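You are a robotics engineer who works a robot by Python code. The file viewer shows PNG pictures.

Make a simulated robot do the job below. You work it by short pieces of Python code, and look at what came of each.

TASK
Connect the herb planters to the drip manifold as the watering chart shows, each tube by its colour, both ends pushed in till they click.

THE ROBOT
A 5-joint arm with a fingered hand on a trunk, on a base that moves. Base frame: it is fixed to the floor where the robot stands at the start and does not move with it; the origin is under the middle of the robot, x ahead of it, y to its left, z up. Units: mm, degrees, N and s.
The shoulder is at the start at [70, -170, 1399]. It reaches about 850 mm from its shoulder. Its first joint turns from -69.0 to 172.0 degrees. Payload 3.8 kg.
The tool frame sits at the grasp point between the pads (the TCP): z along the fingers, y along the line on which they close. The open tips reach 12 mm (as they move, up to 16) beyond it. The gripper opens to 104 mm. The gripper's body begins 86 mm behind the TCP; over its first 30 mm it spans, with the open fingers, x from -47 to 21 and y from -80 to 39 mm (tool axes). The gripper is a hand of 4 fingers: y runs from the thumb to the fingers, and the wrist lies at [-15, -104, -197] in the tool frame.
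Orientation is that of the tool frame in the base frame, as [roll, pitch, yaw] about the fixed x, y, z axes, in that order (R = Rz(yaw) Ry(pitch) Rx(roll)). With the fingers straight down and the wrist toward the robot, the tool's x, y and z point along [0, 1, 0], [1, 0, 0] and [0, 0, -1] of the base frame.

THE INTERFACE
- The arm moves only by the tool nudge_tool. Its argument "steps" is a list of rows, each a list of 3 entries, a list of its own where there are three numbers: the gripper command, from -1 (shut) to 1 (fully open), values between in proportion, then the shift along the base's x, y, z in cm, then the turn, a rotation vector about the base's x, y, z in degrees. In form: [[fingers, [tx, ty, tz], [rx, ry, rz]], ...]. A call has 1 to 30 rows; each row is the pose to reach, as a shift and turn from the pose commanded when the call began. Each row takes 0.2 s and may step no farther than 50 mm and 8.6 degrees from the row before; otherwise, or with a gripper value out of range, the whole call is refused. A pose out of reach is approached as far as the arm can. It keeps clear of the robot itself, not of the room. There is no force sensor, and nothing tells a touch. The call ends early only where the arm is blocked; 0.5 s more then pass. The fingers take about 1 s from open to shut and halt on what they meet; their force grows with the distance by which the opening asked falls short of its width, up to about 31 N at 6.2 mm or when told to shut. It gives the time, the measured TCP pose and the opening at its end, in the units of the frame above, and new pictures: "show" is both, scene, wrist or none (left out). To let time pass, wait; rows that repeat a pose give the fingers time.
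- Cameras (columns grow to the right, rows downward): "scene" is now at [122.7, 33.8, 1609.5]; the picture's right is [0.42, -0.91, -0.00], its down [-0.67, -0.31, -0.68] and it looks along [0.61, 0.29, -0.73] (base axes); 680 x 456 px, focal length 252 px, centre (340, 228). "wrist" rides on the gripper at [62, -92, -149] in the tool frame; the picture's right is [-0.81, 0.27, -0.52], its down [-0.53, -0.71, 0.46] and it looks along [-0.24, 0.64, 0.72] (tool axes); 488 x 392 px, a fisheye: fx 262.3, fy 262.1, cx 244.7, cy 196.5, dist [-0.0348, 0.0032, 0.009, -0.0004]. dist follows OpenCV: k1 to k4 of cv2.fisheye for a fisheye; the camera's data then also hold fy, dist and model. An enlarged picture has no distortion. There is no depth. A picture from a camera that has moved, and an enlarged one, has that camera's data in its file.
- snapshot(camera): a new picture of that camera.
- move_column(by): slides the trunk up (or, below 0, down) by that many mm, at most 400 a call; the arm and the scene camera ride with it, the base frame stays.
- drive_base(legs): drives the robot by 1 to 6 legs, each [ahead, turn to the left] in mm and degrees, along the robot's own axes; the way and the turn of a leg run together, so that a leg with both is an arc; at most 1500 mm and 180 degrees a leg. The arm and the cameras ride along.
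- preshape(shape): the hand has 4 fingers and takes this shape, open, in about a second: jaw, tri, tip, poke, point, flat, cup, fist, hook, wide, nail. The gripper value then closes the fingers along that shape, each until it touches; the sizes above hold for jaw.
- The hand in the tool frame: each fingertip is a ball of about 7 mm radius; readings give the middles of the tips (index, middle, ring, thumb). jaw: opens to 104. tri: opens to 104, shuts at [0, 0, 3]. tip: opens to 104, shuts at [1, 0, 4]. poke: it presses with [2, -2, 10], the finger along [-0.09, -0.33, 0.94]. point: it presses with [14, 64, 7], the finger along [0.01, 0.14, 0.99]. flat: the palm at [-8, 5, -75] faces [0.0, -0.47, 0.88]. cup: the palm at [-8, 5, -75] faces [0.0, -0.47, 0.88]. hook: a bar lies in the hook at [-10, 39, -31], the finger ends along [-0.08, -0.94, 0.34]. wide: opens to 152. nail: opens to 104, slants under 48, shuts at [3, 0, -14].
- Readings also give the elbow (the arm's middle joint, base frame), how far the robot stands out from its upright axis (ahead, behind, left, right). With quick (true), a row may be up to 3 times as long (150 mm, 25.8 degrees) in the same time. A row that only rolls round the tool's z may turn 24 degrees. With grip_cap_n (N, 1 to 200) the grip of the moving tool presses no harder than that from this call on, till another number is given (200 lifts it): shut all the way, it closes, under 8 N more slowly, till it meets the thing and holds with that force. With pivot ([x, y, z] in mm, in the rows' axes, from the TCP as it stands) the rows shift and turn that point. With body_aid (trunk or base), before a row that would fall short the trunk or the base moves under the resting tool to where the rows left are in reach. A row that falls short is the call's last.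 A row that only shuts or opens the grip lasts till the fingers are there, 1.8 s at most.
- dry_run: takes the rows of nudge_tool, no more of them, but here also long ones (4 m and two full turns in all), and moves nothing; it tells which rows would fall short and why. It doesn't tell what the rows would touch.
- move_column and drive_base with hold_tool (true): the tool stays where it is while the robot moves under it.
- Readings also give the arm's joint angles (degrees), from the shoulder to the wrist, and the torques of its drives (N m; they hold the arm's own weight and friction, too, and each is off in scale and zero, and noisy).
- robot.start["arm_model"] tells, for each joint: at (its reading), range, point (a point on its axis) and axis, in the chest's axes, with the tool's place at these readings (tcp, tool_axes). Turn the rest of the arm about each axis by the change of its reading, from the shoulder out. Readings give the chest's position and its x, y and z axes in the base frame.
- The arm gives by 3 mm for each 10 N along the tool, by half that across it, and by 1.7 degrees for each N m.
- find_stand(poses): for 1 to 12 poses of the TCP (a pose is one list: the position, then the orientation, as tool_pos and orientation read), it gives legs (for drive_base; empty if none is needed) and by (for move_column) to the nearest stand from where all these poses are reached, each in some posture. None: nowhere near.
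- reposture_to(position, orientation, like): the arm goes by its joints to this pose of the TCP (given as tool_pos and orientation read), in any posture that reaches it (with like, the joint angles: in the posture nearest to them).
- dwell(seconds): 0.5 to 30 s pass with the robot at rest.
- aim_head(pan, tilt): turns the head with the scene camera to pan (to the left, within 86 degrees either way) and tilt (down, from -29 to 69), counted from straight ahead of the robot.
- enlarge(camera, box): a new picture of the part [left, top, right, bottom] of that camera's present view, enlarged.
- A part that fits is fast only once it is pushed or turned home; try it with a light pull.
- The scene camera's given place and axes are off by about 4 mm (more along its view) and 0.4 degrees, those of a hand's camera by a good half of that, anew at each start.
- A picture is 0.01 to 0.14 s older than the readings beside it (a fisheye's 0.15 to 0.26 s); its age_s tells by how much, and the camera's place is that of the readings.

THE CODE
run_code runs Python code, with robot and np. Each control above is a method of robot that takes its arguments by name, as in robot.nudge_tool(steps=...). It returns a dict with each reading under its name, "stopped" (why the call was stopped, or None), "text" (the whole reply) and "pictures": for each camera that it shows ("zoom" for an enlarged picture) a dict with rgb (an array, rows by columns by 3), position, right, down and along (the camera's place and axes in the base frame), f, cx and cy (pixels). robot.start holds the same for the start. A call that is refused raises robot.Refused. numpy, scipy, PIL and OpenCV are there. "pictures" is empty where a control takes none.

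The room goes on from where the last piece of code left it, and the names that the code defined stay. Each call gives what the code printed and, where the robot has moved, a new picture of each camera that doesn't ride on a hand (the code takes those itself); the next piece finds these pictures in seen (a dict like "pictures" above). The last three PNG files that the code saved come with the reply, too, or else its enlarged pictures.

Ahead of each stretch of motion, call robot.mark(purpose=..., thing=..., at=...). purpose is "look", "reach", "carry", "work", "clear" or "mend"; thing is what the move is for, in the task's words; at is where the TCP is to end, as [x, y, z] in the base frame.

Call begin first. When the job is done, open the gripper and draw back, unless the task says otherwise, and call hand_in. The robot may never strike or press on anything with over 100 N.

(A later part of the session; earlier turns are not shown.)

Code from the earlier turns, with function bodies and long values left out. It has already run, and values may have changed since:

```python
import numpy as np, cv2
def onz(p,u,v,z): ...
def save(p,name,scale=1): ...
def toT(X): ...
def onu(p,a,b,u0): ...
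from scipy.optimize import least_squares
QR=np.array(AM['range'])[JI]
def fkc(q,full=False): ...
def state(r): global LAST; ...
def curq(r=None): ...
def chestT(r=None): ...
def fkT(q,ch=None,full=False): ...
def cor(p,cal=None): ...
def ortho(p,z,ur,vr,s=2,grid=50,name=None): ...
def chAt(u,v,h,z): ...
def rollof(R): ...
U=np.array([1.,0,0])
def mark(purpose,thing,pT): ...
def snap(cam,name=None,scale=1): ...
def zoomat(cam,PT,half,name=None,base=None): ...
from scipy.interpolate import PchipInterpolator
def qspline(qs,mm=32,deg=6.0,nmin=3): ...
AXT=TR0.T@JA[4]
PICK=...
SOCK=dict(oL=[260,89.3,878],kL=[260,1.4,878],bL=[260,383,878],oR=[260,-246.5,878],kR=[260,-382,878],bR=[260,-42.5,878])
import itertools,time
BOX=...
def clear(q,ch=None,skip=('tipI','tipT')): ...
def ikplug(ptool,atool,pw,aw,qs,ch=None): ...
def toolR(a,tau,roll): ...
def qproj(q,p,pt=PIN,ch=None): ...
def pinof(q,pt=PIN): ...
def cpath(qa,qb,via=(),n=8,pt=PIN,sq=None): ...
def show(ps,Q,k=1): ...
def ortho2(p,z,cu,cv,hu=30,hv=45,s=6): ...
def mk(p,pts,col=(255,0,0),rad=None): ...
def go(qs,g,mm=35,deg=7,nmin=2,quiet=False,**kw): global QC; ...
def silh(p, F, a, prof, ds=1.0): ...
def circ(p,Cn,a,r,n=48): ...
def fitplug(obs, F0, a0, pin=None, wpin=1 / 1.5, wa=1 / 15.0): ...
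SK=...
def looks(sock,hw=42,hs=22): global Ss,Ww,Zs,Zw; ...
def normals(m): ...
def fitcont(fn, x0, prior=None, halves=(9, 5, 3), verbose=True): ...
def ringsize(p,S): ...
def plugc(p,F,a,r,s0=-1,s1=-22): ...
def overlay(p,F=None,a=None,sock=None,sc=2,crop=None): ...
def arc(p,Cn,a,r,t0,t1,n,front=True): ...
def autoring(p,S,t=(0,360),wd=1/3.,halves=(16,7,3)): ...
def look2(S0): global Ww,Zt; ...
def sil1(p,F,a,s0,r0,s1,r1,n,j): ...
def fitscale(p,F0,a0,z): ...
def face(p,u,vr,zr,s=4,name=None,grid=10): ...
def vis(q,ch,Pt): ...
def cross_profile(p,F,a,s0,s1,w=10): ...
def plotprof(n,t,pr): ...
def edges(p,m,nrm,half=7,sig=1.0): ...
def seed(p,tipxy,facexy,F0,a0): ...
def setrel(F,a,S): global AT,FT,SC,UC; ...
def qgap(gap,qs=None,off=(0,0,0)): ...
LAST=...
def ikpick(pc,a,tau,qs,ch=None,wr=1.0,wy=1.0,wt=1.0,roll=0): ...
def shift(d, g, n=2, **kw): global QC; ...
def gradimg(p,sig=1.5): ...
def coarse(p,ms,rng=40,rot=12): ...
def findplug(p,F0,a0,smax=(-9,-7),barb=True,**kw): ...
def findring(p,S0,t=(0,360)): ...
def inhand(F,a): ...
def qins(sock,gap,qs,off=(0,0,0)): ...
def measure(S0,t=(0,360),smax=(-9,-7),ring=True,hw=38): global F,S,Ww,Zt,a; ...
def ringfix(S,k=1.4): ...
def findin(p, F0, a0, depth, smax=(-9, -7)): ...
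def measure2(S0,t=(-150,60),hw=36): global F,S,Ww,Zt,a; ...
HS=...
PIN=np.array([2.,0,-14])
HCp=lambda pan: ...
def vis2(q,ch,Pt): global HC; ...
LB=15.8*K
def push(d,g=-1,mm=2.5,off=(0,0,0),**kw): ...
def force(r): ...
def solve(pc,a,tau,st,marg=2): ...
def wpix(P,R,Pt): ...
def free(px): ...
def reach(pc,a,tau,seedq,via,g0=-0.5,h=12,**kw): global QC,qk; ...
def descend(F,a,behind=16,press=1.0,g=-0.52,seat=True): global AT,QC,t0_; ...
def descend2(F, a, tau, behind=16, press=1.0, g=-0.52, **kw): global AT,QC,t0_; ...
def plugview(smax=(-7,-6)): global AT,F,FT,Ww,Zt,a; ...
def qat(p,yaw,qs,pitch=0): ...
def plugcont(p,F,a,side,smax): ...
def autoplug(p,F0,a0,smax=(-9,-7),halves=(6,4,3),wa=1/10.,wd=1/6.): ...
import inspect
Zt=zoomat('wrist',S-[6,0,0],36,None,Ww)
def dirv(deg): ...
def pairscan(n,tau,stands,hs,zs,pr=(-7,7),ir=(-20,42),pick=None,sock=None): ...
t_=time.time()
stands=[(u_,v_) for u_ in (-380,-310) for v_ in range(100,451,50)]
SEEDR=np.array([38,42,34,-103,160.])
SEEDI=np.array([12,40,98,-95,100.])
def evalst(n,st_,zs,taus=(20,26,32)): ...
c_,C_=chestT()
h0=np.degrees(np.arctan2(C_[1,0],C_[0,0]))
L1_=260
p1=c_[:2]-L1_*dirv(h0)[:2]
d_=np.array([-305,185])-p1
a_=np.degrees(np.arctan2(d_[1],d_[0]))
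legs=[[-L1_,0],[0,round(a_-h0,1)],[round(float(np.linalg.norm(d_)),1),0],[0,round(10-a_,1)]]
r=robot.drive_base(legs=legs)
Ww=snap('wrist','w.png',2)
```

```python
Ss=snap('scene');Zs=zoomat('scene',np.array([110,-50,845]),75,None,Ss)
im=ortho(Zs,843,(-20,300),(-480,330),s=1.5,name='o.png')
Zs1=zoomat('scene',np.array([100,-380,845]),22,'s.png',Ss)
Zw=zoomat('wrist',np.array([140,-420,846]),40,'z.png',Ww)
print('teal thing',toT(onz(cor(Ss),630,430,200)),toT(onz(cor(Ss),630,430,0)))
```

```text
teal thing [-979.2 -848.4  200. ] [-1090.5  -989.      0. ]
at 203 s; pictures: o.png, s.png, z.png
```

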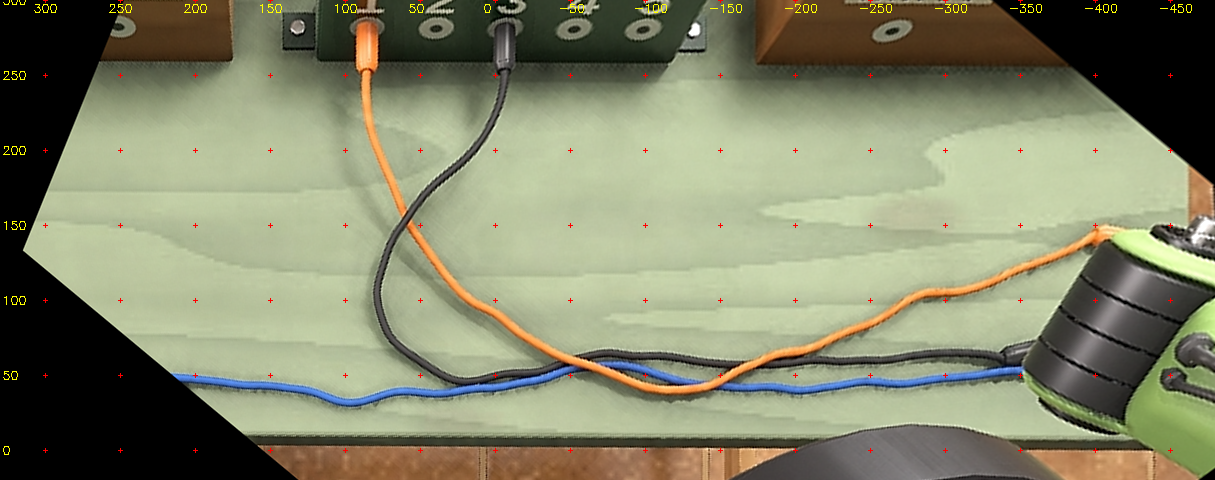

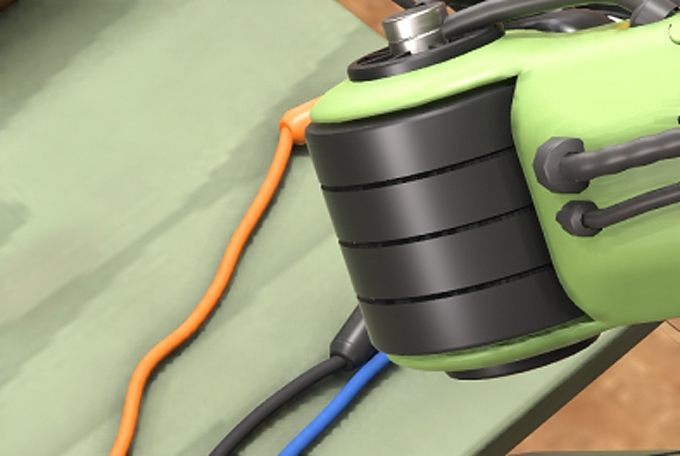

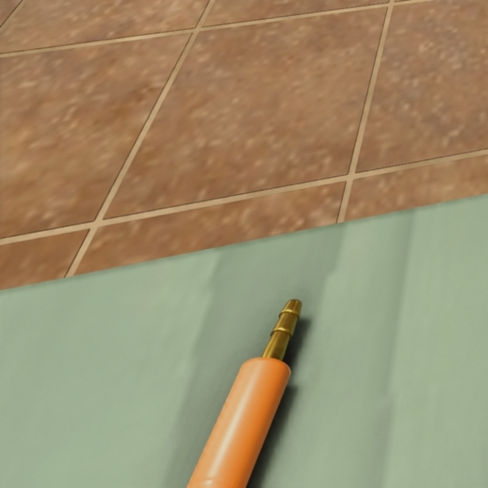

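```python
tp=toT(onz(cor(Zw),293,300,846));fc=toT(onz(cor(Zw),266,366,846));print(tp,fc,np.linalg.norm(tp-fc))
a=(tp-fc)/np.linalg.norm(tp-fc);F,a=findplug(Zw,fc,a,smax=(-18,-18));save(overlay(Zw,F,a,crop=(100,250,400,488),sc=3),'a.png')
o_=toT(cor(Zw)['position']);F=o_+(F-o_)*(846.3-o_[2])/(F[2]-o_[2]);a=a*[1,1,0];a/=np.linalg.norm(a);print(F,a,np.degrees(np.arctan2(a[1],a[0])))
PICK['oR']=(F-16*a,a)
c_,C_=chestT()
evalst('oR',(c_[0],c_[1],10.7),(1190,1210,1230,1250),(24,30))
```

```text
[ 133.9 -442.8  846. ] [ 136.6 -427.4  846. ] 15.622060445176059
  hypotheses [(0.327, 0.5), (0.327, 0.5), (0.327, 0.5), (0.327, 0.5), (0.327, 0.5)]
plug face [ 135.7 -424.9  848.5] axis [-0.185, -0.983, -0.021]
[ 136.3 -426.   846.3] [-0.2 -1.  -0. ] -100.64387459680599
oR (np.float64(-305.1795225675352), np.float64(184.7143994749856), 10.7) 1190 24 pick [  43.5   48.8   31.6 -113.9  161.4] res(roll,yaw,tilt) [ 1.1  1.7 -0.7] | ins [  4.   48.9 106.5 -97.8 107.4] 0.0 roll -9 (5.6, 'idx', 'plR')
oR (np.float64(-305.1795225675352), np.float64(184.7143994749856), 10.7) 1190 30 pick [  43.    48.6   32.2 -114.   164.3] res(roll,yaw,tilt) [ 2.1  0.1 -4.8] | ins [  3.4  49.1 106.9 -97.3 110.5] 0.0 roll -8 (6.6, 'th', 'plR')
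oR (np.float64(-305.1795225675352), np.float64(184.7143994749856), 10.7) 1210 24 pick [  43.3   47.8   28.6 -109.9  161.8] res(roll,yaw,tilt) [ 1.7  2.7 -0.9] | ins [  2.7  47.9 104.6 -94.4 107.7] 0.0 roll -8 (5.1, 'idx', 'plR')
oR (np.float64(-305.1795225675352), np.float64(184.7143994749856), 10.7) 1210 30 pick [  38.8   47.4   35.  -111.5  165. ] res(roll,yaw,tilt) [ 2.2  3.3 -2.7] | ins [ -0.7  49.7 106.3 -90.3 112.6] 0.0 roll -8 (5.1, 'idx', 'plR')
oR (np.float64(-305.1795225675352), np.float64(184.7143994749856), 10.7) 1230 24 pick [  42.9   46.9   25.9 -105.7  161.9] res(roll,yaw,tilt) [ 2.3  4.  -1. ] | ins [  1.4  46.9 102.6 -90.7 107.7] 0.0 roll -7 (4.3, 'idx', 'plR')
oR (np.float64(-305.1795225675352), np.float64(184.7143994749856), 10.7) 1230 30 pick [  38.8   46.5   31.9 -107.4  165.2] res(roll,yaw,tilt) [ 2.7  4.4 -3.1] | ins [ -1.6  48.4 104.  -86.9 112.3] 0.0 roll -7 (4.5, 'idx', 'plR')
oR (np.float64(-305.1795225675352), np.float64(184.7143994749856), 10.7) 1250 24 pick [  42.4   45.9   23.5 -101.4  161.9] res(roll,yaw,tilt) [ 3.1  5.7 -1. ] | ins [  0.2  46.  100.4 -86.6 107.3] 0.0 roll -6 (3.4, 'idx', 'plR')
oR (np.float64(-305.1795225675352), np.float64(184.7143994749856), 10.7) 1250 30 pick [  38.6   45.5   29.  -103.1  165.1] res(roll,yaw,tilt) [ 3.4  5.9 -3.6] | ins [ -2.3  47.2 101.5 -83.2 111.5] 0.0 roll -6 (3.7, 'idx', 'plR')
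at 203 s; pictures: a.png
```

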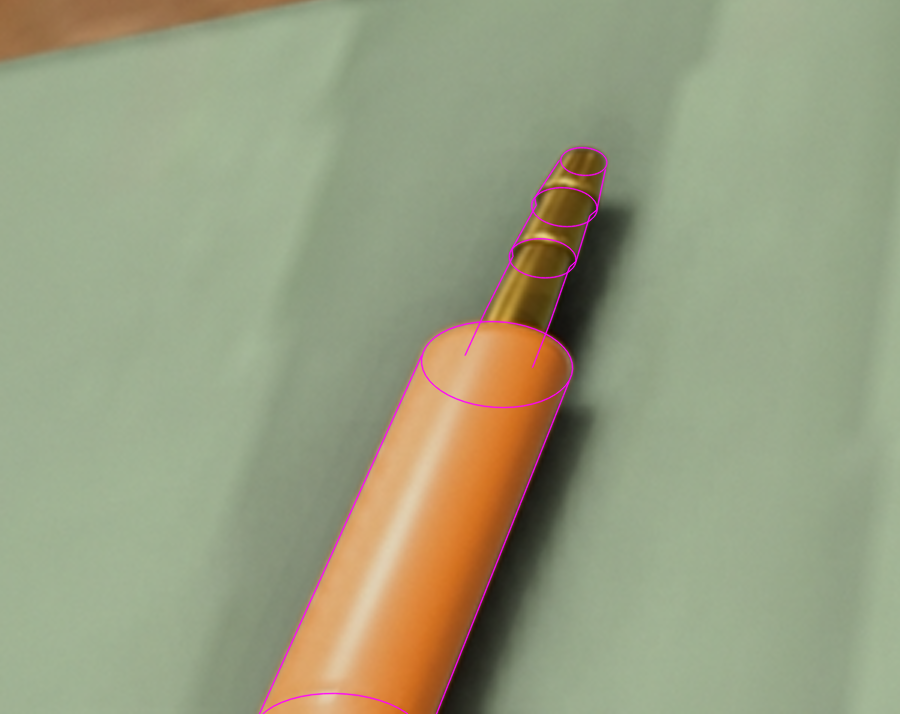

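```python
def clearall(q,ch=None,skip=('tipI','tipT'),k=4,boxes=None):
    P,R,pts=fkT(q,ch,True);sp=[(P+R@np.array(c,float),r,n) for c,r,n in HS if n not in skip]
    for t in (0,.25,.5,.75): sp.append((pts[2]+t*(pts[3]-pts[2]),55,'fore%d'%(t*4)))
    out=[]
    for c,r,n in sp:
        for b,(lo,hi) in BOX.items():
            if boxes and b not in boxes: continue
            out.append((round(float(np.linalg.norm(np.maximum(np.maximum(np.array(lo)-c,c-np.array(hi)),0))-r),1),n,b))
    return sorted(out)[:k]
for z_ in (1210,1240):
  for tau_ in (15,22,29):
    for hd in (-100.6,-92,-85):
        ch_=chAt(c_[0],c_[1],10.7,z_)
        q_,e1,e2=ikpick(PICK['oR'][0],dirv(hd),tau_,SEEDR,ch=ch_,wr=2);P,R,pts=fkT(q_,ch_,True)
        print(z_,tau_,hd,q_,e2,'wrist',pts[3],'elbow',pts[2],clearall(q_,ch_,boxes=('plR','plantsR'),k=3))
Zp=zoomat('scene',np.array([330,-310,960]),40,'s.png',Ss)
```

```text
1210 15 -100.6 [  50.1   48.8   18.8 -106.4  155.7] [1.7 3.1 1.2] wrist [ 246.5 -356.1 1020.5] elbow [  29.7 -184.3 1089.3] [(-11.0, 'wrist', 'plantsR'), (5.2, 'wr1', 'plR'), (17.1, 'wrist', 'plR')]
1210 15 -92 [  47.4   48.7   22.7 -108.1  150.7] [-0.3 -0.4 -0.2] wrist [ 247.1 -351.6 1018.6] elbow [  24.1 -185.1 1080.2] [(-11.6, 'wrist', 'plantsR'), (4.6, 'wr1', 'plR'), (15.2, 'wrist', 'plR')]
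1210 15 -85 [  44.8   48.7   26.4 -109.4  146.4] [-1.8 -3.  -1.5] wrist [ 247.1 -346.9 1017. ] elbow [  18.4 -186.  1072.1] [(-11.6, 'wrist', 'plantsR'), (4.4, 'wr1', 'plR'), (13.6, 'wrist', 'plR')]
1210 22 -100.6 [  44.8   48.    26.3 -109.2  160.5] [ 1.6  2.6 -0.4] wrist [ 249.8 -341.6 1013.1] elbow [  19.9 -183.  1070. ] [(-14.4, 'wrist', 'plantsR'), (0.0, 'wr1', 'plR'), (9.4, 'wrist', 'plR')]
1210 22 -92 [  40.    47.9   33.4 -111.4  156.9] [-0.4 -0.6  0.2] wrist [ 248.6 -330.2 1008.7] elbow [   7.8 -184.8 1054.6] [(-13.2, 'wrist', 'plantsR'), (-0.1, 'wr1', 'plR'), (5.2, 'wrist', 'plR')]
1210 22 -85 [  34.9   47.9   40.7 -112.9  154.3] [-2.  -2.3  1.3] wrist [ 244.9 -317.  1004.1] elbow [  -6.4 -187.6 1040.3] [(-9.5, 'wrist', 'plantsR'), (1.4, 'wrist', 'plR'), (1.8, 'wr1', 'plR')]
1210 29 -100.6 [  39.5   47.5   34.  -111.3  164.5] [ 2.1  3.2 -2.3] wrist [ 249.6 -326.3 1006.1] elbow [   7.4 -183.4 1052. ] [(-14.2, 'wrist', 'plantsR'), (-2.1, 'wr1', 'plR'), (2.4, 'wrist', 'plR')]
1210 29 -92 [  33.6   47.6   42.5 -113.   161.5] [ 0.5  0.7 -0.7] wrist [ 244.5 -310.9 1000.6] elbow [  -9.7 -186.8 1035.7] [(-9.1, 'wrist', 'plantsR'), (-1.9, 'wrist', 'plR'), (1.0, 'wr1', 'plR')]
1210 29 -85 [  28.3   47.8   49.8 -113.6  159.4] [-0.6 -0.7  0.9] wrist [ 236.8 -296.5  995.6] elbow [ -26.5 -191.2 1023.5] [(-3.7, 'wrist', 'plR'), (-1.4, 'wrist', 'plantsR'), (6.6, 'wr1', 'plR')]
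1240 15 -100.6 [  48.3   47.3   16.3 -100.3  156.2] [2.8 5.6 2.2] wrist [ 241.1 -347.9 1020.9] elbow [  29.7 -178.2 1109.1] [(-5.7, 'wrist', 'plantsR'), (9.0, 'wr1', 'plR'), (18.7, 'wrist', 'plR')]
1240 15 -92 [  46.1   47.2   19.7 -101.9  151.5] [0.9 1.6 0.8] wrist [ 241.5 -344.7 1019.5] elbow [  24.7 -178.9 1101.5] [(-6.1, 'wrist', 'plantsR'), (8.7, 'wr1', 'plR'), (17.2, 'wrist', 'plR')]
1240 15 -85 [  44.    47.2   22.7 -103.1  147.4] [-0.7 -1.3 -0.7] wrist [ 241.5 -341.6 1018.3] elbow [  19.7 -179.8 1094.7] [(-6.1, 'wrist', 'plantsR'), (8.6, 'wr1', 'plR'), (16.0, 'wrist', 'plR')]
1240 22 -100.6 [  44.    46.6   22.7 -102.9  160.7] [ 2.6  4.8 -0.3] wrist [ 243.9 -336.6 1014.8] elbow [  21.1 -177.  1092.8] [(-8.5, 'wrist', 'plantsR'), (4.7, 'wr1', 'plR'), (12.0, 'wrist', 'plR')]
1240 22 -92 [  39.9   46.4   28.7 -105.1  157.2] [ 0.6  1.  -0.2] wrist [ 243.2 -328.1 1011.2] elbow [  10.6 -178.3 1079.7] [(-7.8, 'wrist', 'plantsR'), (4.5, 'wr1', 'plR'), (8.8, 'wrist', 'plR')]
1240 22 -85 [  35.4   46.3   35.3 -106.8  154.6] [-1.  -1.3  0.5] wrist [ 240.5 -317.5 1007.2] elbow [  -2.3 -180.5 1066.2] [(-5.1, 'wrist', 'plantsR'), (5.7, 'wr1', 'plR'), (5.7, 'wrist', 'plR')]
1240 29 -100.6 [  39.3   46.    29.5 -105.1  164.6] [ 3.   5.  -2.9] wrist [ 244.1 -324.  1008.5] elbow [   9.7 -176.9 1076.6] [(-8.7, 'wrist', 'plantsR'), (2.6, 'wr1', 'plR'), (5.9, 'wrist', 'plR')]
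1240 29 -92 [  33.9   46.    37.4 -107.   161.8] [ 1.3  1.9 -1.7] wrist [ 240.2 -311.3 1003.7] elbow [  -6.1 -179.7 1061. ] [(-4.8, 'wrist', 'plantsR'), (2.4, 'wrist', 'plR'), (4.8, 'wr1', 'plR')]
1240 29 -85 [  28.7   46.2   44.8 -108.   159.7] [ 0.2  0.2 -0.3] wrist [ 233.3 -298.3  999.2] elbow [ -23.  -183.7 1048.2] [(1.0, 'wrist', 'plR'), (2.1, 'wrist', 'plantsR'), (9.6, 'wr1', 'plR')]
at 203 s; pictures: s.png
```

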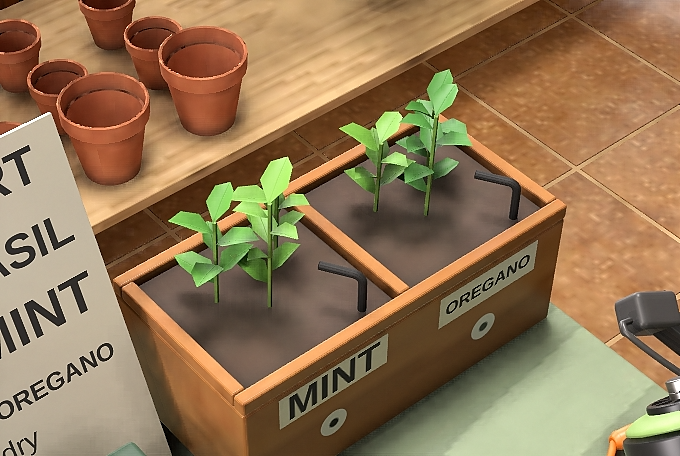

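```python
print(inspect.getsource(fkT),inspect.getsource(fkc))
q_=curq();P,R,pts=fkT(q_,None,True);print(pts)
fa=pts[3]-pts[2];ha=R@AXT;n_=np.cross(fa,ha);n_/=np.linalg.norm(n_);print(n_)
Zwr=zoomat('scene',pts[3],32,None,Ss);im=Zwr['rgb'].copy()
im=cv2.resize(im,None,fx=1.5,fy=1.5,interpolation=cv2.INTER_CUBIC)
for s_,r_,col in ((-45,35,(255,0,0)),(-30,35,(255,255,0)),(0,35,(0,255,0)),(30,35,(0,255,255)),(45,35,(0,0,255))):
    m=circ(Zwr,pts[3]+s_*n_,n_,r_);cv2.polylines(im,[np.round(m*1.5).astype(np.int32)],False,col,1,cv2.LINE_AA)
save(im,'a.png')
for nm_,xy,zz in (('mint drip base',(362,310),945),('oreg drip base',(513,219),945),('stem',(269,308),945),('stem',(217,303),945),('stem',(376,212),945),('stem',(427,215),945),('rim',(243,402),954),('rim',(565,208),954)):
    print(nm_,toT(onz(cor(Zp),*xy,zz)))
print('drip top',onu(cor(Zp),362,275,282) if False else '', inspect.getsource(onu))
```

```text
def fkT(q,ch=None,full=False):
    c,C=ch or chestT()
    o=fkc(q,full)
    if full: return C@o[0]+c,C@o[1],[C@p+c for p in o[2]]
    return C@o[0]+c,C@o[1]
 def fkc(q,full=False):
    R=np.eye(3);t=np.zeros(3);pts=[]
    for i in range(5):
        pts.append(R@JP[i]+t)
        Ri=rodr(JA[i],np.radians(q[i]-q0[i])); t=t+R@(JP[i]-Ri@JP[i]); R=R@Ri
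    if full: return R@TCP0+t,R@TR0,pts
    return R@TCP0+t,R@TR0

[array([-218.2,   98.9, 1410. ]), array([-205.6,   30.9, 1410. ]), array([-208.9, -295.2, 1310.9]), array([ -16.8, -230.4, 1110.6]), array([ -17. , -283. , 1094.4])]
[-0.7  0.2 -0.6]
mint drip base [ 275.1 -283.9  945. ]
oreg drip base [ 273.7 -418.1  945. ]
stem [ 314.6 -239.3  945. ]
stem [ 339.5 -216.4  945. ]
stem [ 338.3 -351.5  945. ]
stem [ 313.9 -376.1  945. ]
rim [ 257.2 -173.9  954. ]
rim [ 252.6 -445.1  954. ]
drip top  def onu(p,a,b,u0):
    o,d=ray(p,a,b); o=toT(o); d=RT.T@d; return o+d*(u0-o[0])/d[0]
at 203 s; pictures: a.png
```

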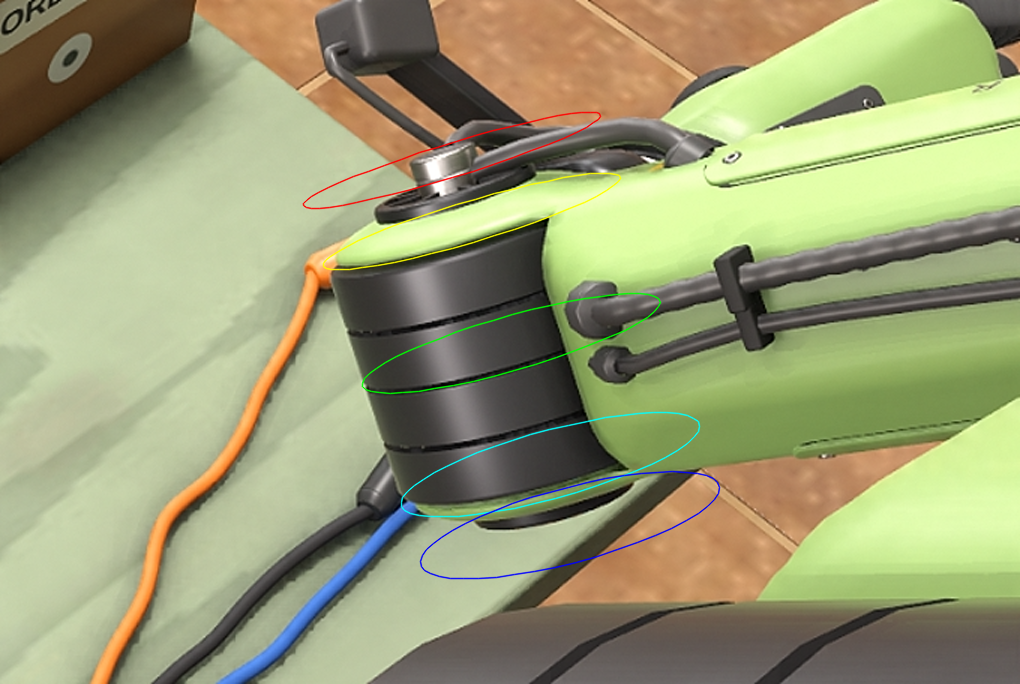

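```python
BOX['plantsR']=([290,-410,954],[400,-185,1055]);BOX['dripM']=([270,-290,945],[305,-278,988]);BOX['dripO']=([269,-424,945],[305,-412,988])
HS[13]=([-15,-104,-197],45,'wrist');HS[12]=([-15,-75,-155],37,'wr1')
c_,C_=chestT();ZC=1240.;ch_=(np.r_[c_[:2],ZC],C_)
pc,a=PICK['oR'];TAU=23
qk,e1,e2=ikpick(pc+[0,0,1],dirv(-96),TAU,SEEDR,ch=ch_,wr=2);print(qk,e2,clearall(qk,ch_))
qp,e1,e2=ikpick(pc+[0,0,16],dirv(-96),TAU,qk,ch=ch_,wr=2);print(qp,e2,clearall(qp,ch_))
QC=curq();path=cpath(QC,qp,n=5)[1:]
ps,Q=qspline([QC]+path);print([np.round(p[0]).tolist() for p in ps]);print(Q);show(ps,Q)
```

```text
[  41.2   46.3   27.4 -104.8  159.4] [ 1.7  2.7 -0.6] [(1.9, 'wrist', 'plantsR'), (2.3, 'idx', 'table'), (2.8, 'th', 'table'), (9.8, 'wr1', 'plR')]
[  41.3   47.    29.5 -108.   159.3] [ 1.1  1.7 -0.5] [(-1.1, 'wrist', 'plantsR'), (15.4, 'wr1', 'plR'), (17.2, 'wrist', 'dripM'), (17.5, 'th', 'table')]
[[18.0, -434.0, 1025.0], [23.0, -434.0, 1025.0], [29.0, -433.0, 1025.0], [37.0, -432.0, 1025.0], [44.0, -431.0, 1025.0], [51.0, -431.0, 1025.0], [57.0, -430.0, 1024.0], [66.0, -428.0, 1024.0], [74.0, -426.0, 1023.0], [82.0, -425.0, 1022.0], [94.0, -425.0, 1022.0], [102.0, -424.0, 1021.0], [108.0, -423.0, 1019.0], [112.0, -419.0, 1020.0], [120.0, -416.0, 1020.0], [131.0, -415.0, 1019.0], [139.0, -414.0, 1019.0]]
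[[ -44.2   69.   101.4  -97.7  170.9]
 [ -40.6   67.1  100.3  -98.8  170.4]
 [ -36.4   65.    98.9 -100.3  169.8]
 [ -31.6   62.8   97.  -102.   169.2]
 [ -26.5   60.6   94.6 -104.   168.5]
 [ -21.    58.4   91.7 -106.4  167.9]
 [ -15.2   56.2   88.1 -108.9  167.2]
 [  -9.1   54.3   83.9 -111.   166.6]
 [  -2.9   52.5   79.1 -113.   166.1]
 [   3.3   51.    73.5 -114.4  165.6]
 [   9.6   49.8   67.3 -114.7  164.9]
 [  15.7   48.8   60.5 -114.6  163.9]
 [  21.6   48.1   53.5 -114.5  162.9]
 [  27.2   47.6   46.8 -114.4  161.9]
 [  32.6   47.3   40.3 -113.   160.9]
 [  37.4   47.1   34.4 -110.4  160. ]
 [  41.3   47.    29.5 -108.   159.3]]
17 rows; least clearance (88.6, 'wr1', 'plantsR') at row 15 [ 130.8 -415.3 1019.2]
at 203 s; pictures: none, as the robot has not moved
```

```python
mark('reach','orange tube, free end',fkT(qk,ch_)[0])
r=go(path,-0.52)
r=robot.move_column(by=round(ZC-LAST['chest position'][2],1));state(r)
robot.dwell(seconds=0.5)
F=pc+16*a
plugview()
save(Ww,'w.png',2)
```

```text
15 rows; least clearance (88.7, 'wr1', 'plantsR') at row 13 [ 129.5 -415.5 1019.3]
stopped None | TCP(T) [ 138.2 -414.3 1017.5] rpy(T) [-179.   -22.3  -94.7] w 24.7 | base [-306.6  186.1] 10.6 chestz 1409.9 q [  41.3   47.    29.2 -107.9  159.1] t 206.4
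  off aim [-1.1 -0.5 -1. ] [ 0.2  0.2 -0. ] torques [10.55, 12.06, 3.98, -0.23, 0.0]
stopped None | TCP(T) [ 138.  -413.   847.1] rpy(T) [-178.7  -22.4  -94.7] w 24.7 | base [-306.6  186.1] 10.6 chestz 1243.0 q [  41.4   46.9   28.8 -107.2  159.2] t 208.9
  hypotheses [(0.342, 1.0), (0.342, 1.1), (0.342, 1.1), (0.288, -7.4), (0.285, 9.8)]
plug face [ 136.8 -425.4  846.9] axis [-0.199, -0.98, -0.013]
in tool [11.4  0.3  4.9] [0.913, 0.127, 0.388] axis off pinch [-5.3 -1.5 12.9] pinch behind face 14.9
at 209 s; pictures: scene, a.png, w.png
```

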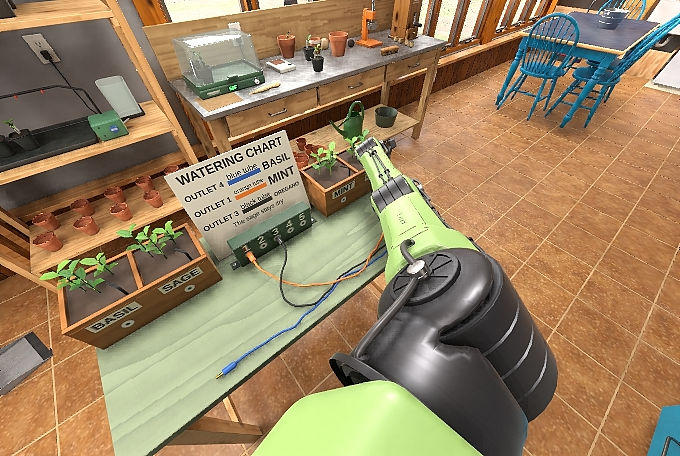

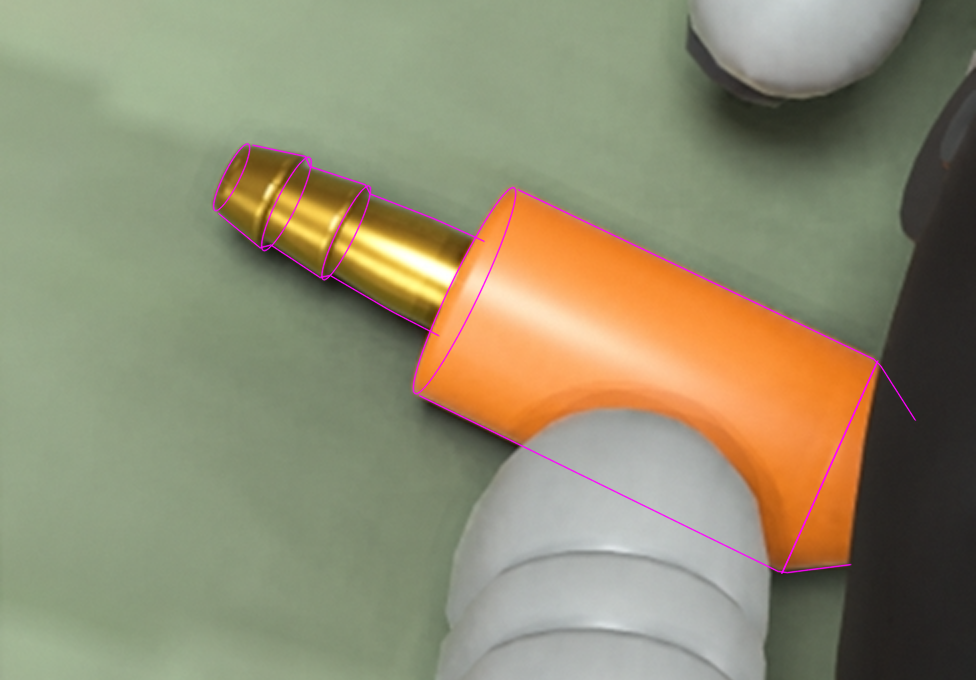

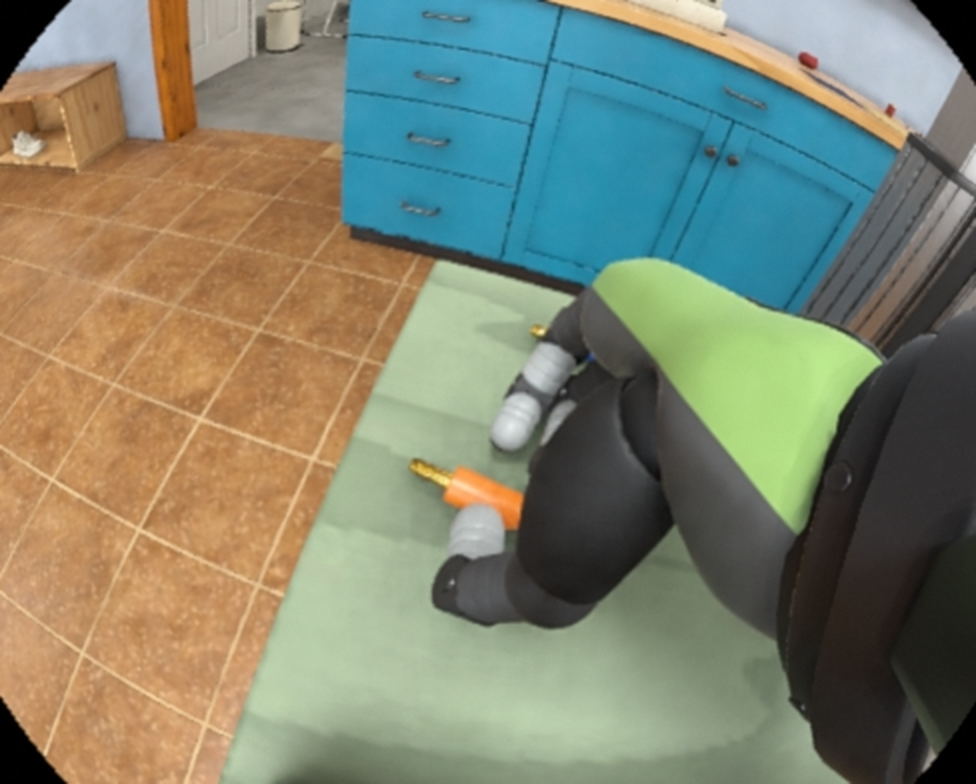

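```python
r=descend2(F,a,TAU,behind=16,wr=2);force(r)
r=robot.nudge_tool(steps=[[-1,[0,0,0],[0,0,0]]],grip_cap_n=5);state(r)
robot.dwell(seconds=0.5)
plugview()
```

```text
move [  2.  -0. -13.]
residual [ 3.2  5.7 -0.8] roll 3.226730777784495
stopped None | TCP(T) [ 141.8 -414.6  834.8] rpy(T) [-176.7  -22.5  -97.4] w 24.7 | base [-306.6  186.1] 10.6 chestz 1235.8 q [  43.5   46.6   25.1 -104.6  161.3] t 210.7
  off aim [ 0.6  0.2 -0.7] [-0.2  0.2 -0.4] torques [10.72, 11.14, 3.96, -0.25, 0.12]
  push force (N) [0.5 0.9 0.6] dtorque [ 0.1 -0.6  0.4 -0.   0. ]
stopped None | TCP(T) [ 142.3 -414.7  834. ] rpy(T) [-176.7  -22.4  -97.3] w 7.8 | base [-306.6  186.1] 10.6 chestz 1235.8 q [  43.5   46.6   24.9 -104.3  161.3] t 212.3
  hypotheses [(0.247, -3.4), (0.245, -1.6), (0.24, -10.7), (0.238, 0.8), (0.217, 7.5)]
plug face [ 141.7 -426.4  845.8] axis [-0.139, -0.99, 0.021]
in tool [15.3 -1.3 -6.3] [0.932, 0.033, 0.36] axis off pinch [-1.2 -0.5  3.2] pinch behind face 13.5
at 213 s; pictures: scene, a.png
```

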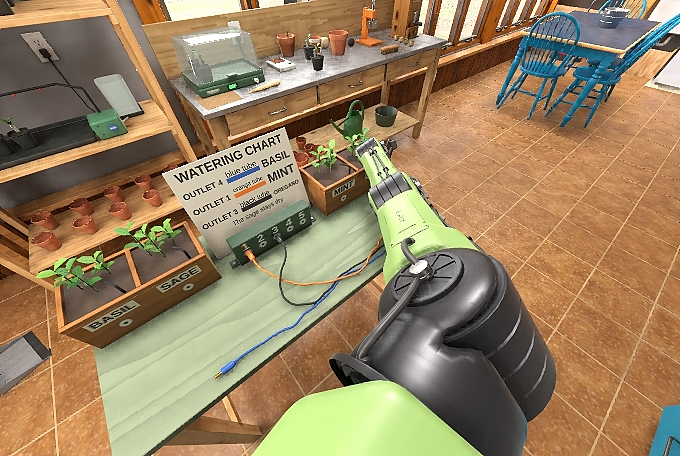

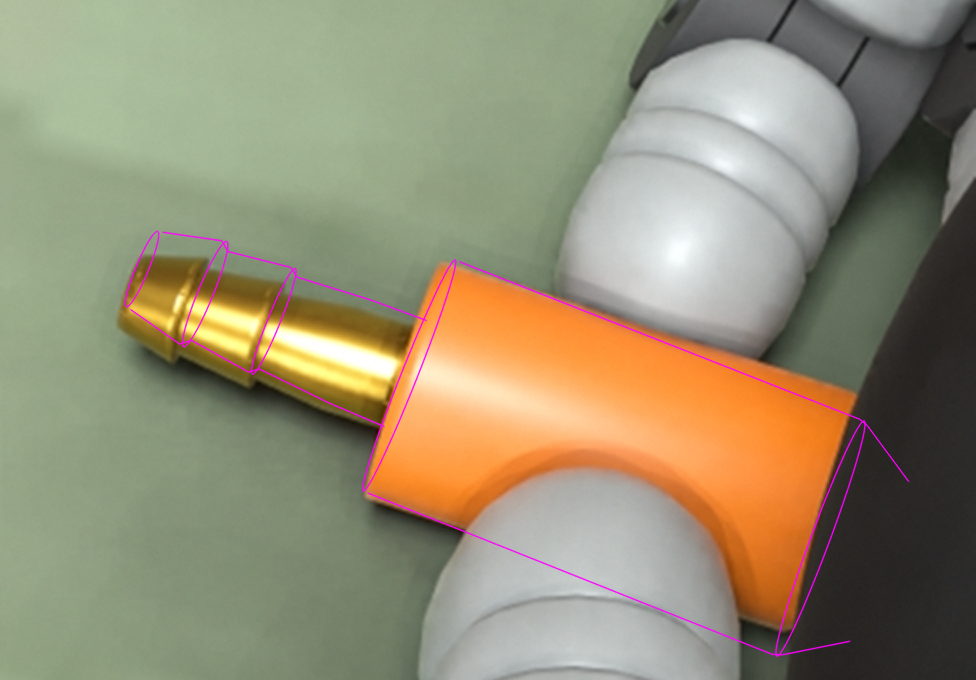

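```python
F,a=seed(Zt,(137/2,80+290/2),(402/2,80+378/2),F,a);F,a=autoplug(Zt,F,a,smax=(-7,-6));FT,AT=inhand(F,a);save(overlay(Zt,F,a,crop=(0,80,488,420)),'a.png')
print(LAST['fingertips'])
```

```text
hypotheses [(0.328, -0.2), (0.328, -0.2), (0.328, -0.2), (0.291, -6.9), (0.275, 8.6)]
plug face [ 141.7 -426.6  845.1] axis [-0.08, -0.997, -0.013]
in tool [15.2 -1.3 -5.7] [0.919, -0.024, 0.394] axis off pinch [-1.4  0.3  3.3] pinch behind face 13.8
[[4.1, 10.7, -13.9], [-8.0, -3.0, -54.6], [-24.8, -7.4, -62.0], [3.8, -13.2, -14.8]]
at 213 s; pictures: a.png
```

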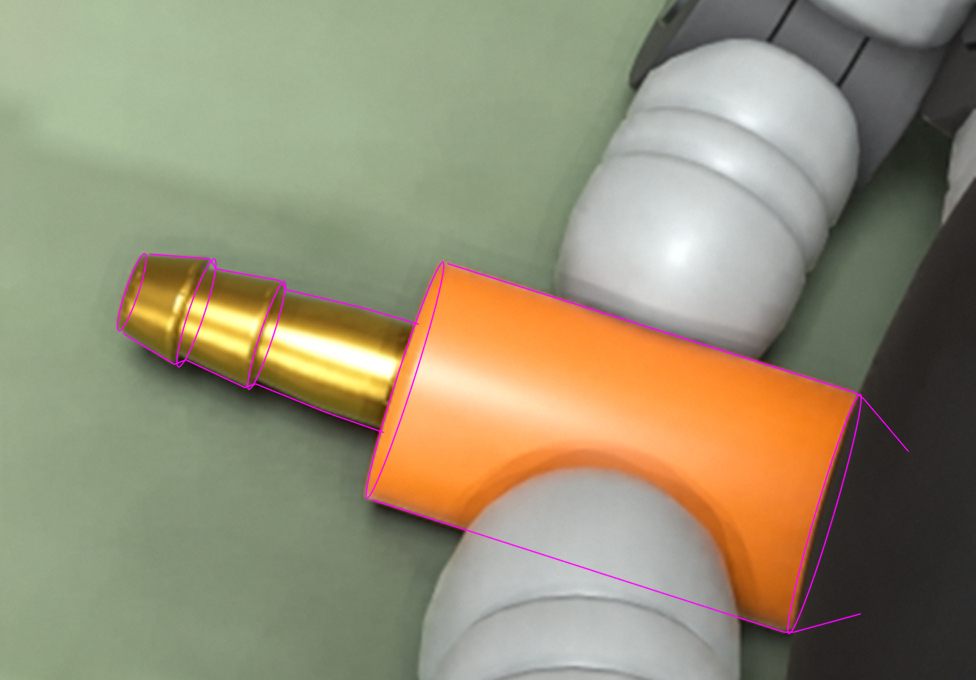

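```python
SK['mint']=np.array([259,-246.4,879.]);SK['oreg']=np.array([258.5,-382.6,879.]);SK['o4']=np.array([259.8,-43.1,879.2]);SK['basil']=np.array([260,383,879.])
QC=curq();p0=pinof(QC);print(p0)
qd=qproj(QC,p0+[0,0,-2.5])
ql=qproj(QC,p0+[0,0,22]);print(ql)
qi=qins(SK['mint'],12,SEEDI);print(qi,rollof(fkT(qi)[1]),clearall(qi))
print(clearall(qins(SK['mint'],-16,qi)))
path=[ql]+cpath(ql,qi,via=[[155,-372,880],[185,-305,882]],n=6)[1:]
ps,Q=qspline([qd]+path,mm=30,deg=7)
for p_,q_ in zip(ps,Q): print(pinof(q_),np.round(p_[1]@AT,2).tolist(),round(rollof(p_[1])),q_,clearall(q_,k=1))
```

```text
[ 141.4 -411.6  848.3]
[  45.8   47.8   25.2 -108.   161.5]
[ -2.3  47.9 106.6 -95.2 114.7] -6.116073879880502 [(32.6, 'th', 'table'), (33.0, 'th', 'plR'), (34.6, 'idx', 'plR'), (39.2, 'idx2', 'plR')]
[(5.0, 'th', 'plR'), (6.6, 'idx', 'plR'), (11.2, 'idx2', 'plR'), (13.6, 'th2', 'plR')]
[ 142.7 -413.3  862.3] [-0.11, -0.99, -0.02] 3 [  45.    47.4   25.  -106.1  161.5] [(-2.7, 'wrist', 'plantsR')]
[ 140.3 -409.8  871.1] [-0.13, -0.99, -0.03] 2 [  45.8   47.7   25.3 -108.7  161.4] [(-4.7, 'wrist', 'plantsR')]
[ 141.1 -395.8  873.7] [-0.11, -0.99, -0.08] -1 [  45.7   47.    26.7 -112.2  158.5] [(-10.4, 'wrist', 'plantsR')]
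[ 149.4 -383.8  877.7] [-0.05, -0.99, -0.13] -2 [  45.6   46.3   29.  -114.7  154.7] [(-18.0, 'wrist', 'plantsR')]
[ 159.7 -385.2  883.5] [0.0, -0.99, -0.12] 0 [  44.7   46.3   32.4 -114.7  153.1] [(-21.1, 'wrist', 'plantsR')]
[ 165.6 -389.1  886.4] [0.07, -0.99, -0.09] 0 [  41.7   46.5   37.6 -114.7  151.9] [(-20.1, 'wrist', 'plantsR')]
[ 167.5 -393.   886.4] [0.14, -0.99, -0.04] 1 [  37.    46.7   44.5 -114.7  150.9] [(-14.6, 'wrist', 'plantsR')]
[ 166.1 -394.2  884.4] [0.23, -0.97, 0.01] 0 [  30.9   47.1   52.6 -114.7  150.2] [(-4.5, 'wrist', 'plantsR')]
[ 162.6 -390.6  881.2] [0.33, -0.94, 0.06] -2 [  24.2   47.4   61.2 -114.7  149.5] [(9.5, 'cam', 'plantsR')]
[ 158.7 -381.8  878.1] [0.43, -0.9, 0.09] -3 [  17.9   47.8   69.5 -114.7  148.6] [(16.6, 'cam', 'plantsR')]
[ 157.  -369.3  877.1] [0.52, -0.84, 0.11] -4 [  13.    48.    76.8 -114.7  147.3] [(23.1, 'cam', 'plantsR')]
[ 161.2 -356.3  880.5] [0.6, -0.8, 0.11] -4 [  10.5   48.1   82.  -114.7  145.5] [(24.8, 'cam', 'plantsR')]
[ 168.3 -342.6  882.7] [0.66, -0.74, 0.07] -4 [   9.9   47.8   85.2 -114.7  141.6] [(21.1, 'cam', 'plantsR')]
[ 174.4 -327.2  881.7] [0.73, -0.68, 0.02] -5 [   9.6   47.    87.7 -114.7  136.5] [(16.3, 'cam', 'plantsR')]
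[ 183.2 -308.   880.2] [0.79, -0.61, -0.03] -4 [  10.1   45.7   89.9 -114.7  131.4] [(10.0, 'cam', 'plantsR')]
[ 189.9 -296.5  884.6] [0.84, -0.55, -0.05] -4 [  10.    45.4   92.2 -114.4  128. ] [(8.0, 'cam', 'plantsR')]
[ 193.9 -289.7  885.7] [0.88, -0.47, -0.04] -4 [   8.1   45.8   95.1 -112.2  125.9] [(12.3, 'cam', 'plantsR')]
[ 196.9 -283.1  883.9] [0.92, -0.39, -0.02] -4 [   5.5   46.3   98.  -109.1  124.2] [(19.6, 'cam', 'plantsR')]
[ 199.8 -276.2  882.2] [0.95, -0.3, -0.01] -5 [   3.1   46.7  100.5 -105.9  122.6] [(27.8, 'cam', 'plantsR')]
[ 203.2 -269.4  881.8] [0.97, -0.23, -0.01] -5 [   1.6   47.   102.3 -103.4  120.8] [(33.5, 'th', 'table')]
[ 206.7 -262.8  881.7] [0.99, -0.16, -0.01] -5 [   0.3   47.3  103.8 -101.   119. ] [(33.2, 'th', 'table')]
[ 210.  -256.7  881.6] [1.0, -0.1, -0.0] -6 [ -0.8  47.5 105.  -98.8 117.4] [(33.0, 'th', 'table')]
[ 213.  -251.4  881.6] [1.0, -0.04, -0.0] -6 [ -1.7  47.7 105.9 -96.9 116. ] [(32.8, 'th', 'table')]
[ 215.6 -247.   881.5] [1.0, -0.0, -0.0] -6 [ -2.3  47.9 106.6 -95.2 114.7] [(32.6, 'th', 'table')]
at 213 s; pictures: none, as the robot has not moved
```

```python
c_,C_=chestT();ch2=(c_+[0,0,40],C_)
def plan_carry(qa,qb,ch,via,n=6):
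    pts=np.array([fkT(qa,ch)[0]+fkT(qa,ch)[1]@PIN,*via,fkT(qb,ch)[0]+fkT(qb,ch)[1]@PIN],float);d=np.r_[0,np.cumsum(np.linalg.norm(np.diff(pts,axis=0),axis=1))];d/=d[-1]
    f=PchipInterpolator(d,pts)
    return [qproj(qa+(qb-qa)*s,f(s),PIN,ch) for s in np.arange(1,n)/n]+[qb]
def listpath(qs,ch,k=1,step=1):
    for q_ in qs[::step]:
        P,R=fkT(q_,ch);print(P+R@PIN,'hd %.0f pitch %.0f roll %.0f'%(np.degrees(np.arctan2((R@AT)[1],(R@AT)[0])),np.degrees(np.arcsin((R@AT)[2])),rollof(R)),q_,clearall(q_,ch,k=k))
qi,e=ikplug(FT+LB*AT,AT,SK['mint']-[12,0,0],U,SEEDI,ch=ch2);print(e)
listpath([QC]+plan_carry(QC,qi,ch2,[[160,-385,886],[195,-315,884]],n=8),ch2)
```

```text
0.0
[ 141.4 -411.6  888.3] hd -95 pitch -1 roll 3 [  43.5   46.6   24.9 -104.3  161.3] [(-0.2, 'wrist', 'plantsR')]
[ 154.8 -393.2  886.5] hd -87 pitch -3 roll 1 [  39.    44.9   33.9 -108.3  155.7] [(-9.0, 'wrist', 'plantsR')]
[ 166.5 -373.9  885.5] hd -78 pitch -4 roll -1 [  33.7   43.6   44.4 -111.5  149.9] [(-11.6, 'wrist', 'plantsR')]
[ 177.5 -353.9  885. ] hd -67 pitch -5 roll -1 [  27.5   42.7   56.3 -113.2  143.9] [(-11.0, 'cam', 'plantsR')]
[ 187.4 -333.3  884.5] hd -53 pitch -4 roll -1 [  20.3   42.4   69.2 -112.2  137.9] [(-11.5, 'cam', 'plantsR')]
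[ 196.  -312.4  883.9] hd -39 pitch -3 roll -1 [  12.5   42.9   81.3 -108.   132.1] [(-1.5, 'cam', 'plantsR')]
[ 203.5 -291.1  883.2] hd -24 pitch -1 roll -1 [   5.6   43.8   90.7 -101.6  126.5] [(14.6, 'cam', 'plantsR')]
[ 210.1 -269.3  882.4] hd -11 pitch -0 roll -2 [  0.4  44.6  97.1 -94.9 121.1] [(32.3, 'th', 'plR')]
[ 215.6 -247.2  881.5] hd 0 pitch -0 roll -3 [ -3.3  45.1 101.4 -88.8 115.8] [(33.0, 'th', 'plR')]
at 213 s; pictures: none, as the robot has not moved
```

```python
via=[[135,-385,886],[150,-335,885],[185,-280,883]]
listpath([QC]+plan_carry(QC,qi,ch2,via,n=8),ch2)
```

```text
[ 141.4 -411.6  888.3] hd -95 pitch -1 roll 3 [  43.5   46.6   24.9 -104.3  161.3] [(-0.2, 'wrist', 'plantsR')]
[ 135.1 -388.6  886.2] hd -90 pitch -4 roll -3 [  38.7   45.1   32.6 -111.8  155.7] [(-4.7, 'wrist', 'plantsR')]
[ 138.2 -365.5  885.5] hd -88 pitch -11 roll -6 [  41.5   43.8   30.  -114.7  150.3] [(-14.1, 'wrist', 'plantsR')]
[ 146.8 -342.8  885.1] hd -53 pitch 0 roll -6 [  10.    45.1   79.  -114.7  143.3] [(27.0, 'cam', 'plantsR')]
[ 156.5 -321.5  884.6] hd -46 pitch -3 roll -5 [   9.4   44.1   83.  -114.7  137.1] [(20.4, 'cam', 'plantsR')]
[ 169.2 -301.2  883.9] hd -41 pitch -6 roll -4 [  10.6   42.6   84.6 -114.7  131.7] [(10.1, 'cam', 'plantsR')]
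[ 183.5 -282.   883.1] hd -25 pitch -4 roll -3 [   3.8   43.6   94.  -106.4  126.2] [(25.1, 'cam', 'plantsR')]
[ 198.7 -264.   882.3] hd -11 pitch -2 roll -3 [ -1.   44.7  99.3 -97.2 120.9] [(35.3, 'th', 'table')]
[ 215.6 -247.2  881.5] hd 0 pitch -0 roll -3 [ -3.3  45.1 101.4 -88.8 115.8] [(33.0, 'th', 'plR')]
at 213 s; pictures: none, as the robot has not moved
```

```python
def wp(p,hd,qs,ch,wa=60):
    aw=dirv(hd)
    def f(q):
        P,Q=fkT(q,ch);return np.r_[P+Q@PIN-np.array(p,float),wa*(Q@AT-aw)]
    return least_squares(f,np.clip(qs,QR[:,0]+3.1,QR[:,1]-3.1),bounds=(QR[:,0]+3,QR[:,1]-3)).x
qs_=[QC]
for p_,hd in (([145,-402,887],-78),([155,-378,886],-58),([174,-335,885],-35),([197,-285,883],-14)): qs_.append(wp(p_,hd,qs_[-1],ch2))
qs_.append(qi);listpath(qs_,ch2,k=2)
```

```text
[ 141.4 -411.6  888.3] hd -95 pitch -1 roll 3 [  43.5   46.6   24.9 -104.3  161.3] [(-0.2, 'wrist', 'plantsR'), (36.2, 'wr1', 'plantsR')]
[ 145. -402.  887.] hd -78 pitch -0 roll -2 [  29.4   46.    46.3 -110.1  151.5] [(7.5, 'wrist', 'plantsR'), (19.0, 'cam', 'plantsR')]
[ 155. -378.  886.] hd -58 pitch -0 roll -5 [  16.2   46.2   67.3 -110.5  142.3] [(14.7, 'cam', 'plantsR'), (33.3, 'wrist', 'plantsR')]
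[ 174. -335.  885.] hd -35 pitch 0 roll -5 [   5.    46.6   85.9 -105.   133.4] [(24.6, 'cam', 'plantsR'), (36.6, 'th', 'table')]
[ 197. -285.  883.] hd -14 pitch 0 roll -4 [ -1.4  46.3  97.  -96.  124.1] [(35.4, 'th', 'table'), (38.5, 'cam', 'plantsR')]
[ 215.6 -247.2  881.5] hd 0 pitch -0 roll -3 [ -3.3  45.1 101.4 -88.8 115.8] [(33.0, 'th', 'plR'), (34.3, 'th', 'table')]
at 213 s; pictures: none, as the robot has not moved
```

```python
r=go([qd],-1,mm=3,quiet=True,grip_cap_n=11)
mark('carry','orange tube, end for the mint planter',fkT(qi,ch2)[0])
r=robot.move_column(by=42);state(r)
QC=curq()
qs_=[QC]
for p_,hd in (([145,-402,887],-78),([155,-378,886],-58),([174,-335,885],-35),([197,-285,883],-14)): qs_.append(wp(p_,hd,qs_[-1],chestT()))
qi=qins(SK['mint'],13,qs_[-1])
if LAST['width']>4:
    r=go(qs_[1:]+[qi],-1,mm=25,deg=6)
    robot.dwell(seconds=1.0)
    measure(SK['mint'])
    save(Ww,'w.png',2)
```

```text
stopped None | TCP(T) [ 142.3 -414.9  833.5] rpy(T) [-176.5  -22.4  -97. ] w 6.7 | base [-306.6  186.1] 10.6 chestz 1235.8 q [  43.3   46.5   25.  -104.   161. ] t 213.6
  off aim [0.5 0.2 1.4] [ 0.2 -0.2  0.1] torques [10.11, 10.07, 3.59, 0.05, 0.0]
stopped None | TCP(T) [ 142.1 -414.3  872.9] rpy(T) [-176.7  -22.4  -96.7] w 5.8 | base [-306.6  186.1] 10.6 chestz 1277.7 q [  43.3   46.4   24.7 -103.6  161.1] t 214.7
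21 rows; least clearance (-0.1, 'wrist', 'plantsR') at row 0 [ 142.8 -414.4  873. ]
stopped None | TCP(T) [ 217.4 -247.8  867.4] rpy(T) [176.6 -23.2  -0.1] w 5.9 | base [-306.6  186.1] 10.6 chestz 1277.7 q [ -3.9  45.2 101.6 -88.5 116.2] t 219.5
  off aim [-0.9  0.2 -0.5] [-0.2  0.1 -0. ] torques [6.64, 12.54, 4.18, 0.28, 0.05]
  hypotheses [(0.281, -2.3), (0.281, -2.2), (0.27, -3.9), (0.257, 4.9), (0.242, -7.2)]
plug face [ 228.5 -247.2  878.5] axis [0.998, 0.056, 0.008]
  median residual px 0.26 n 93
ring [ 258.5 -246.1  880.5]
in tool [14.6 -0.2 -5.9] [0.921, -0.08, 0.382] axis off pinch [-0.9  3.7  3. ] pinch behind face 13.7
tip to socket [14.1  0.3  1.8]
at 220 s; pictures: scene, a.png, w.png
```

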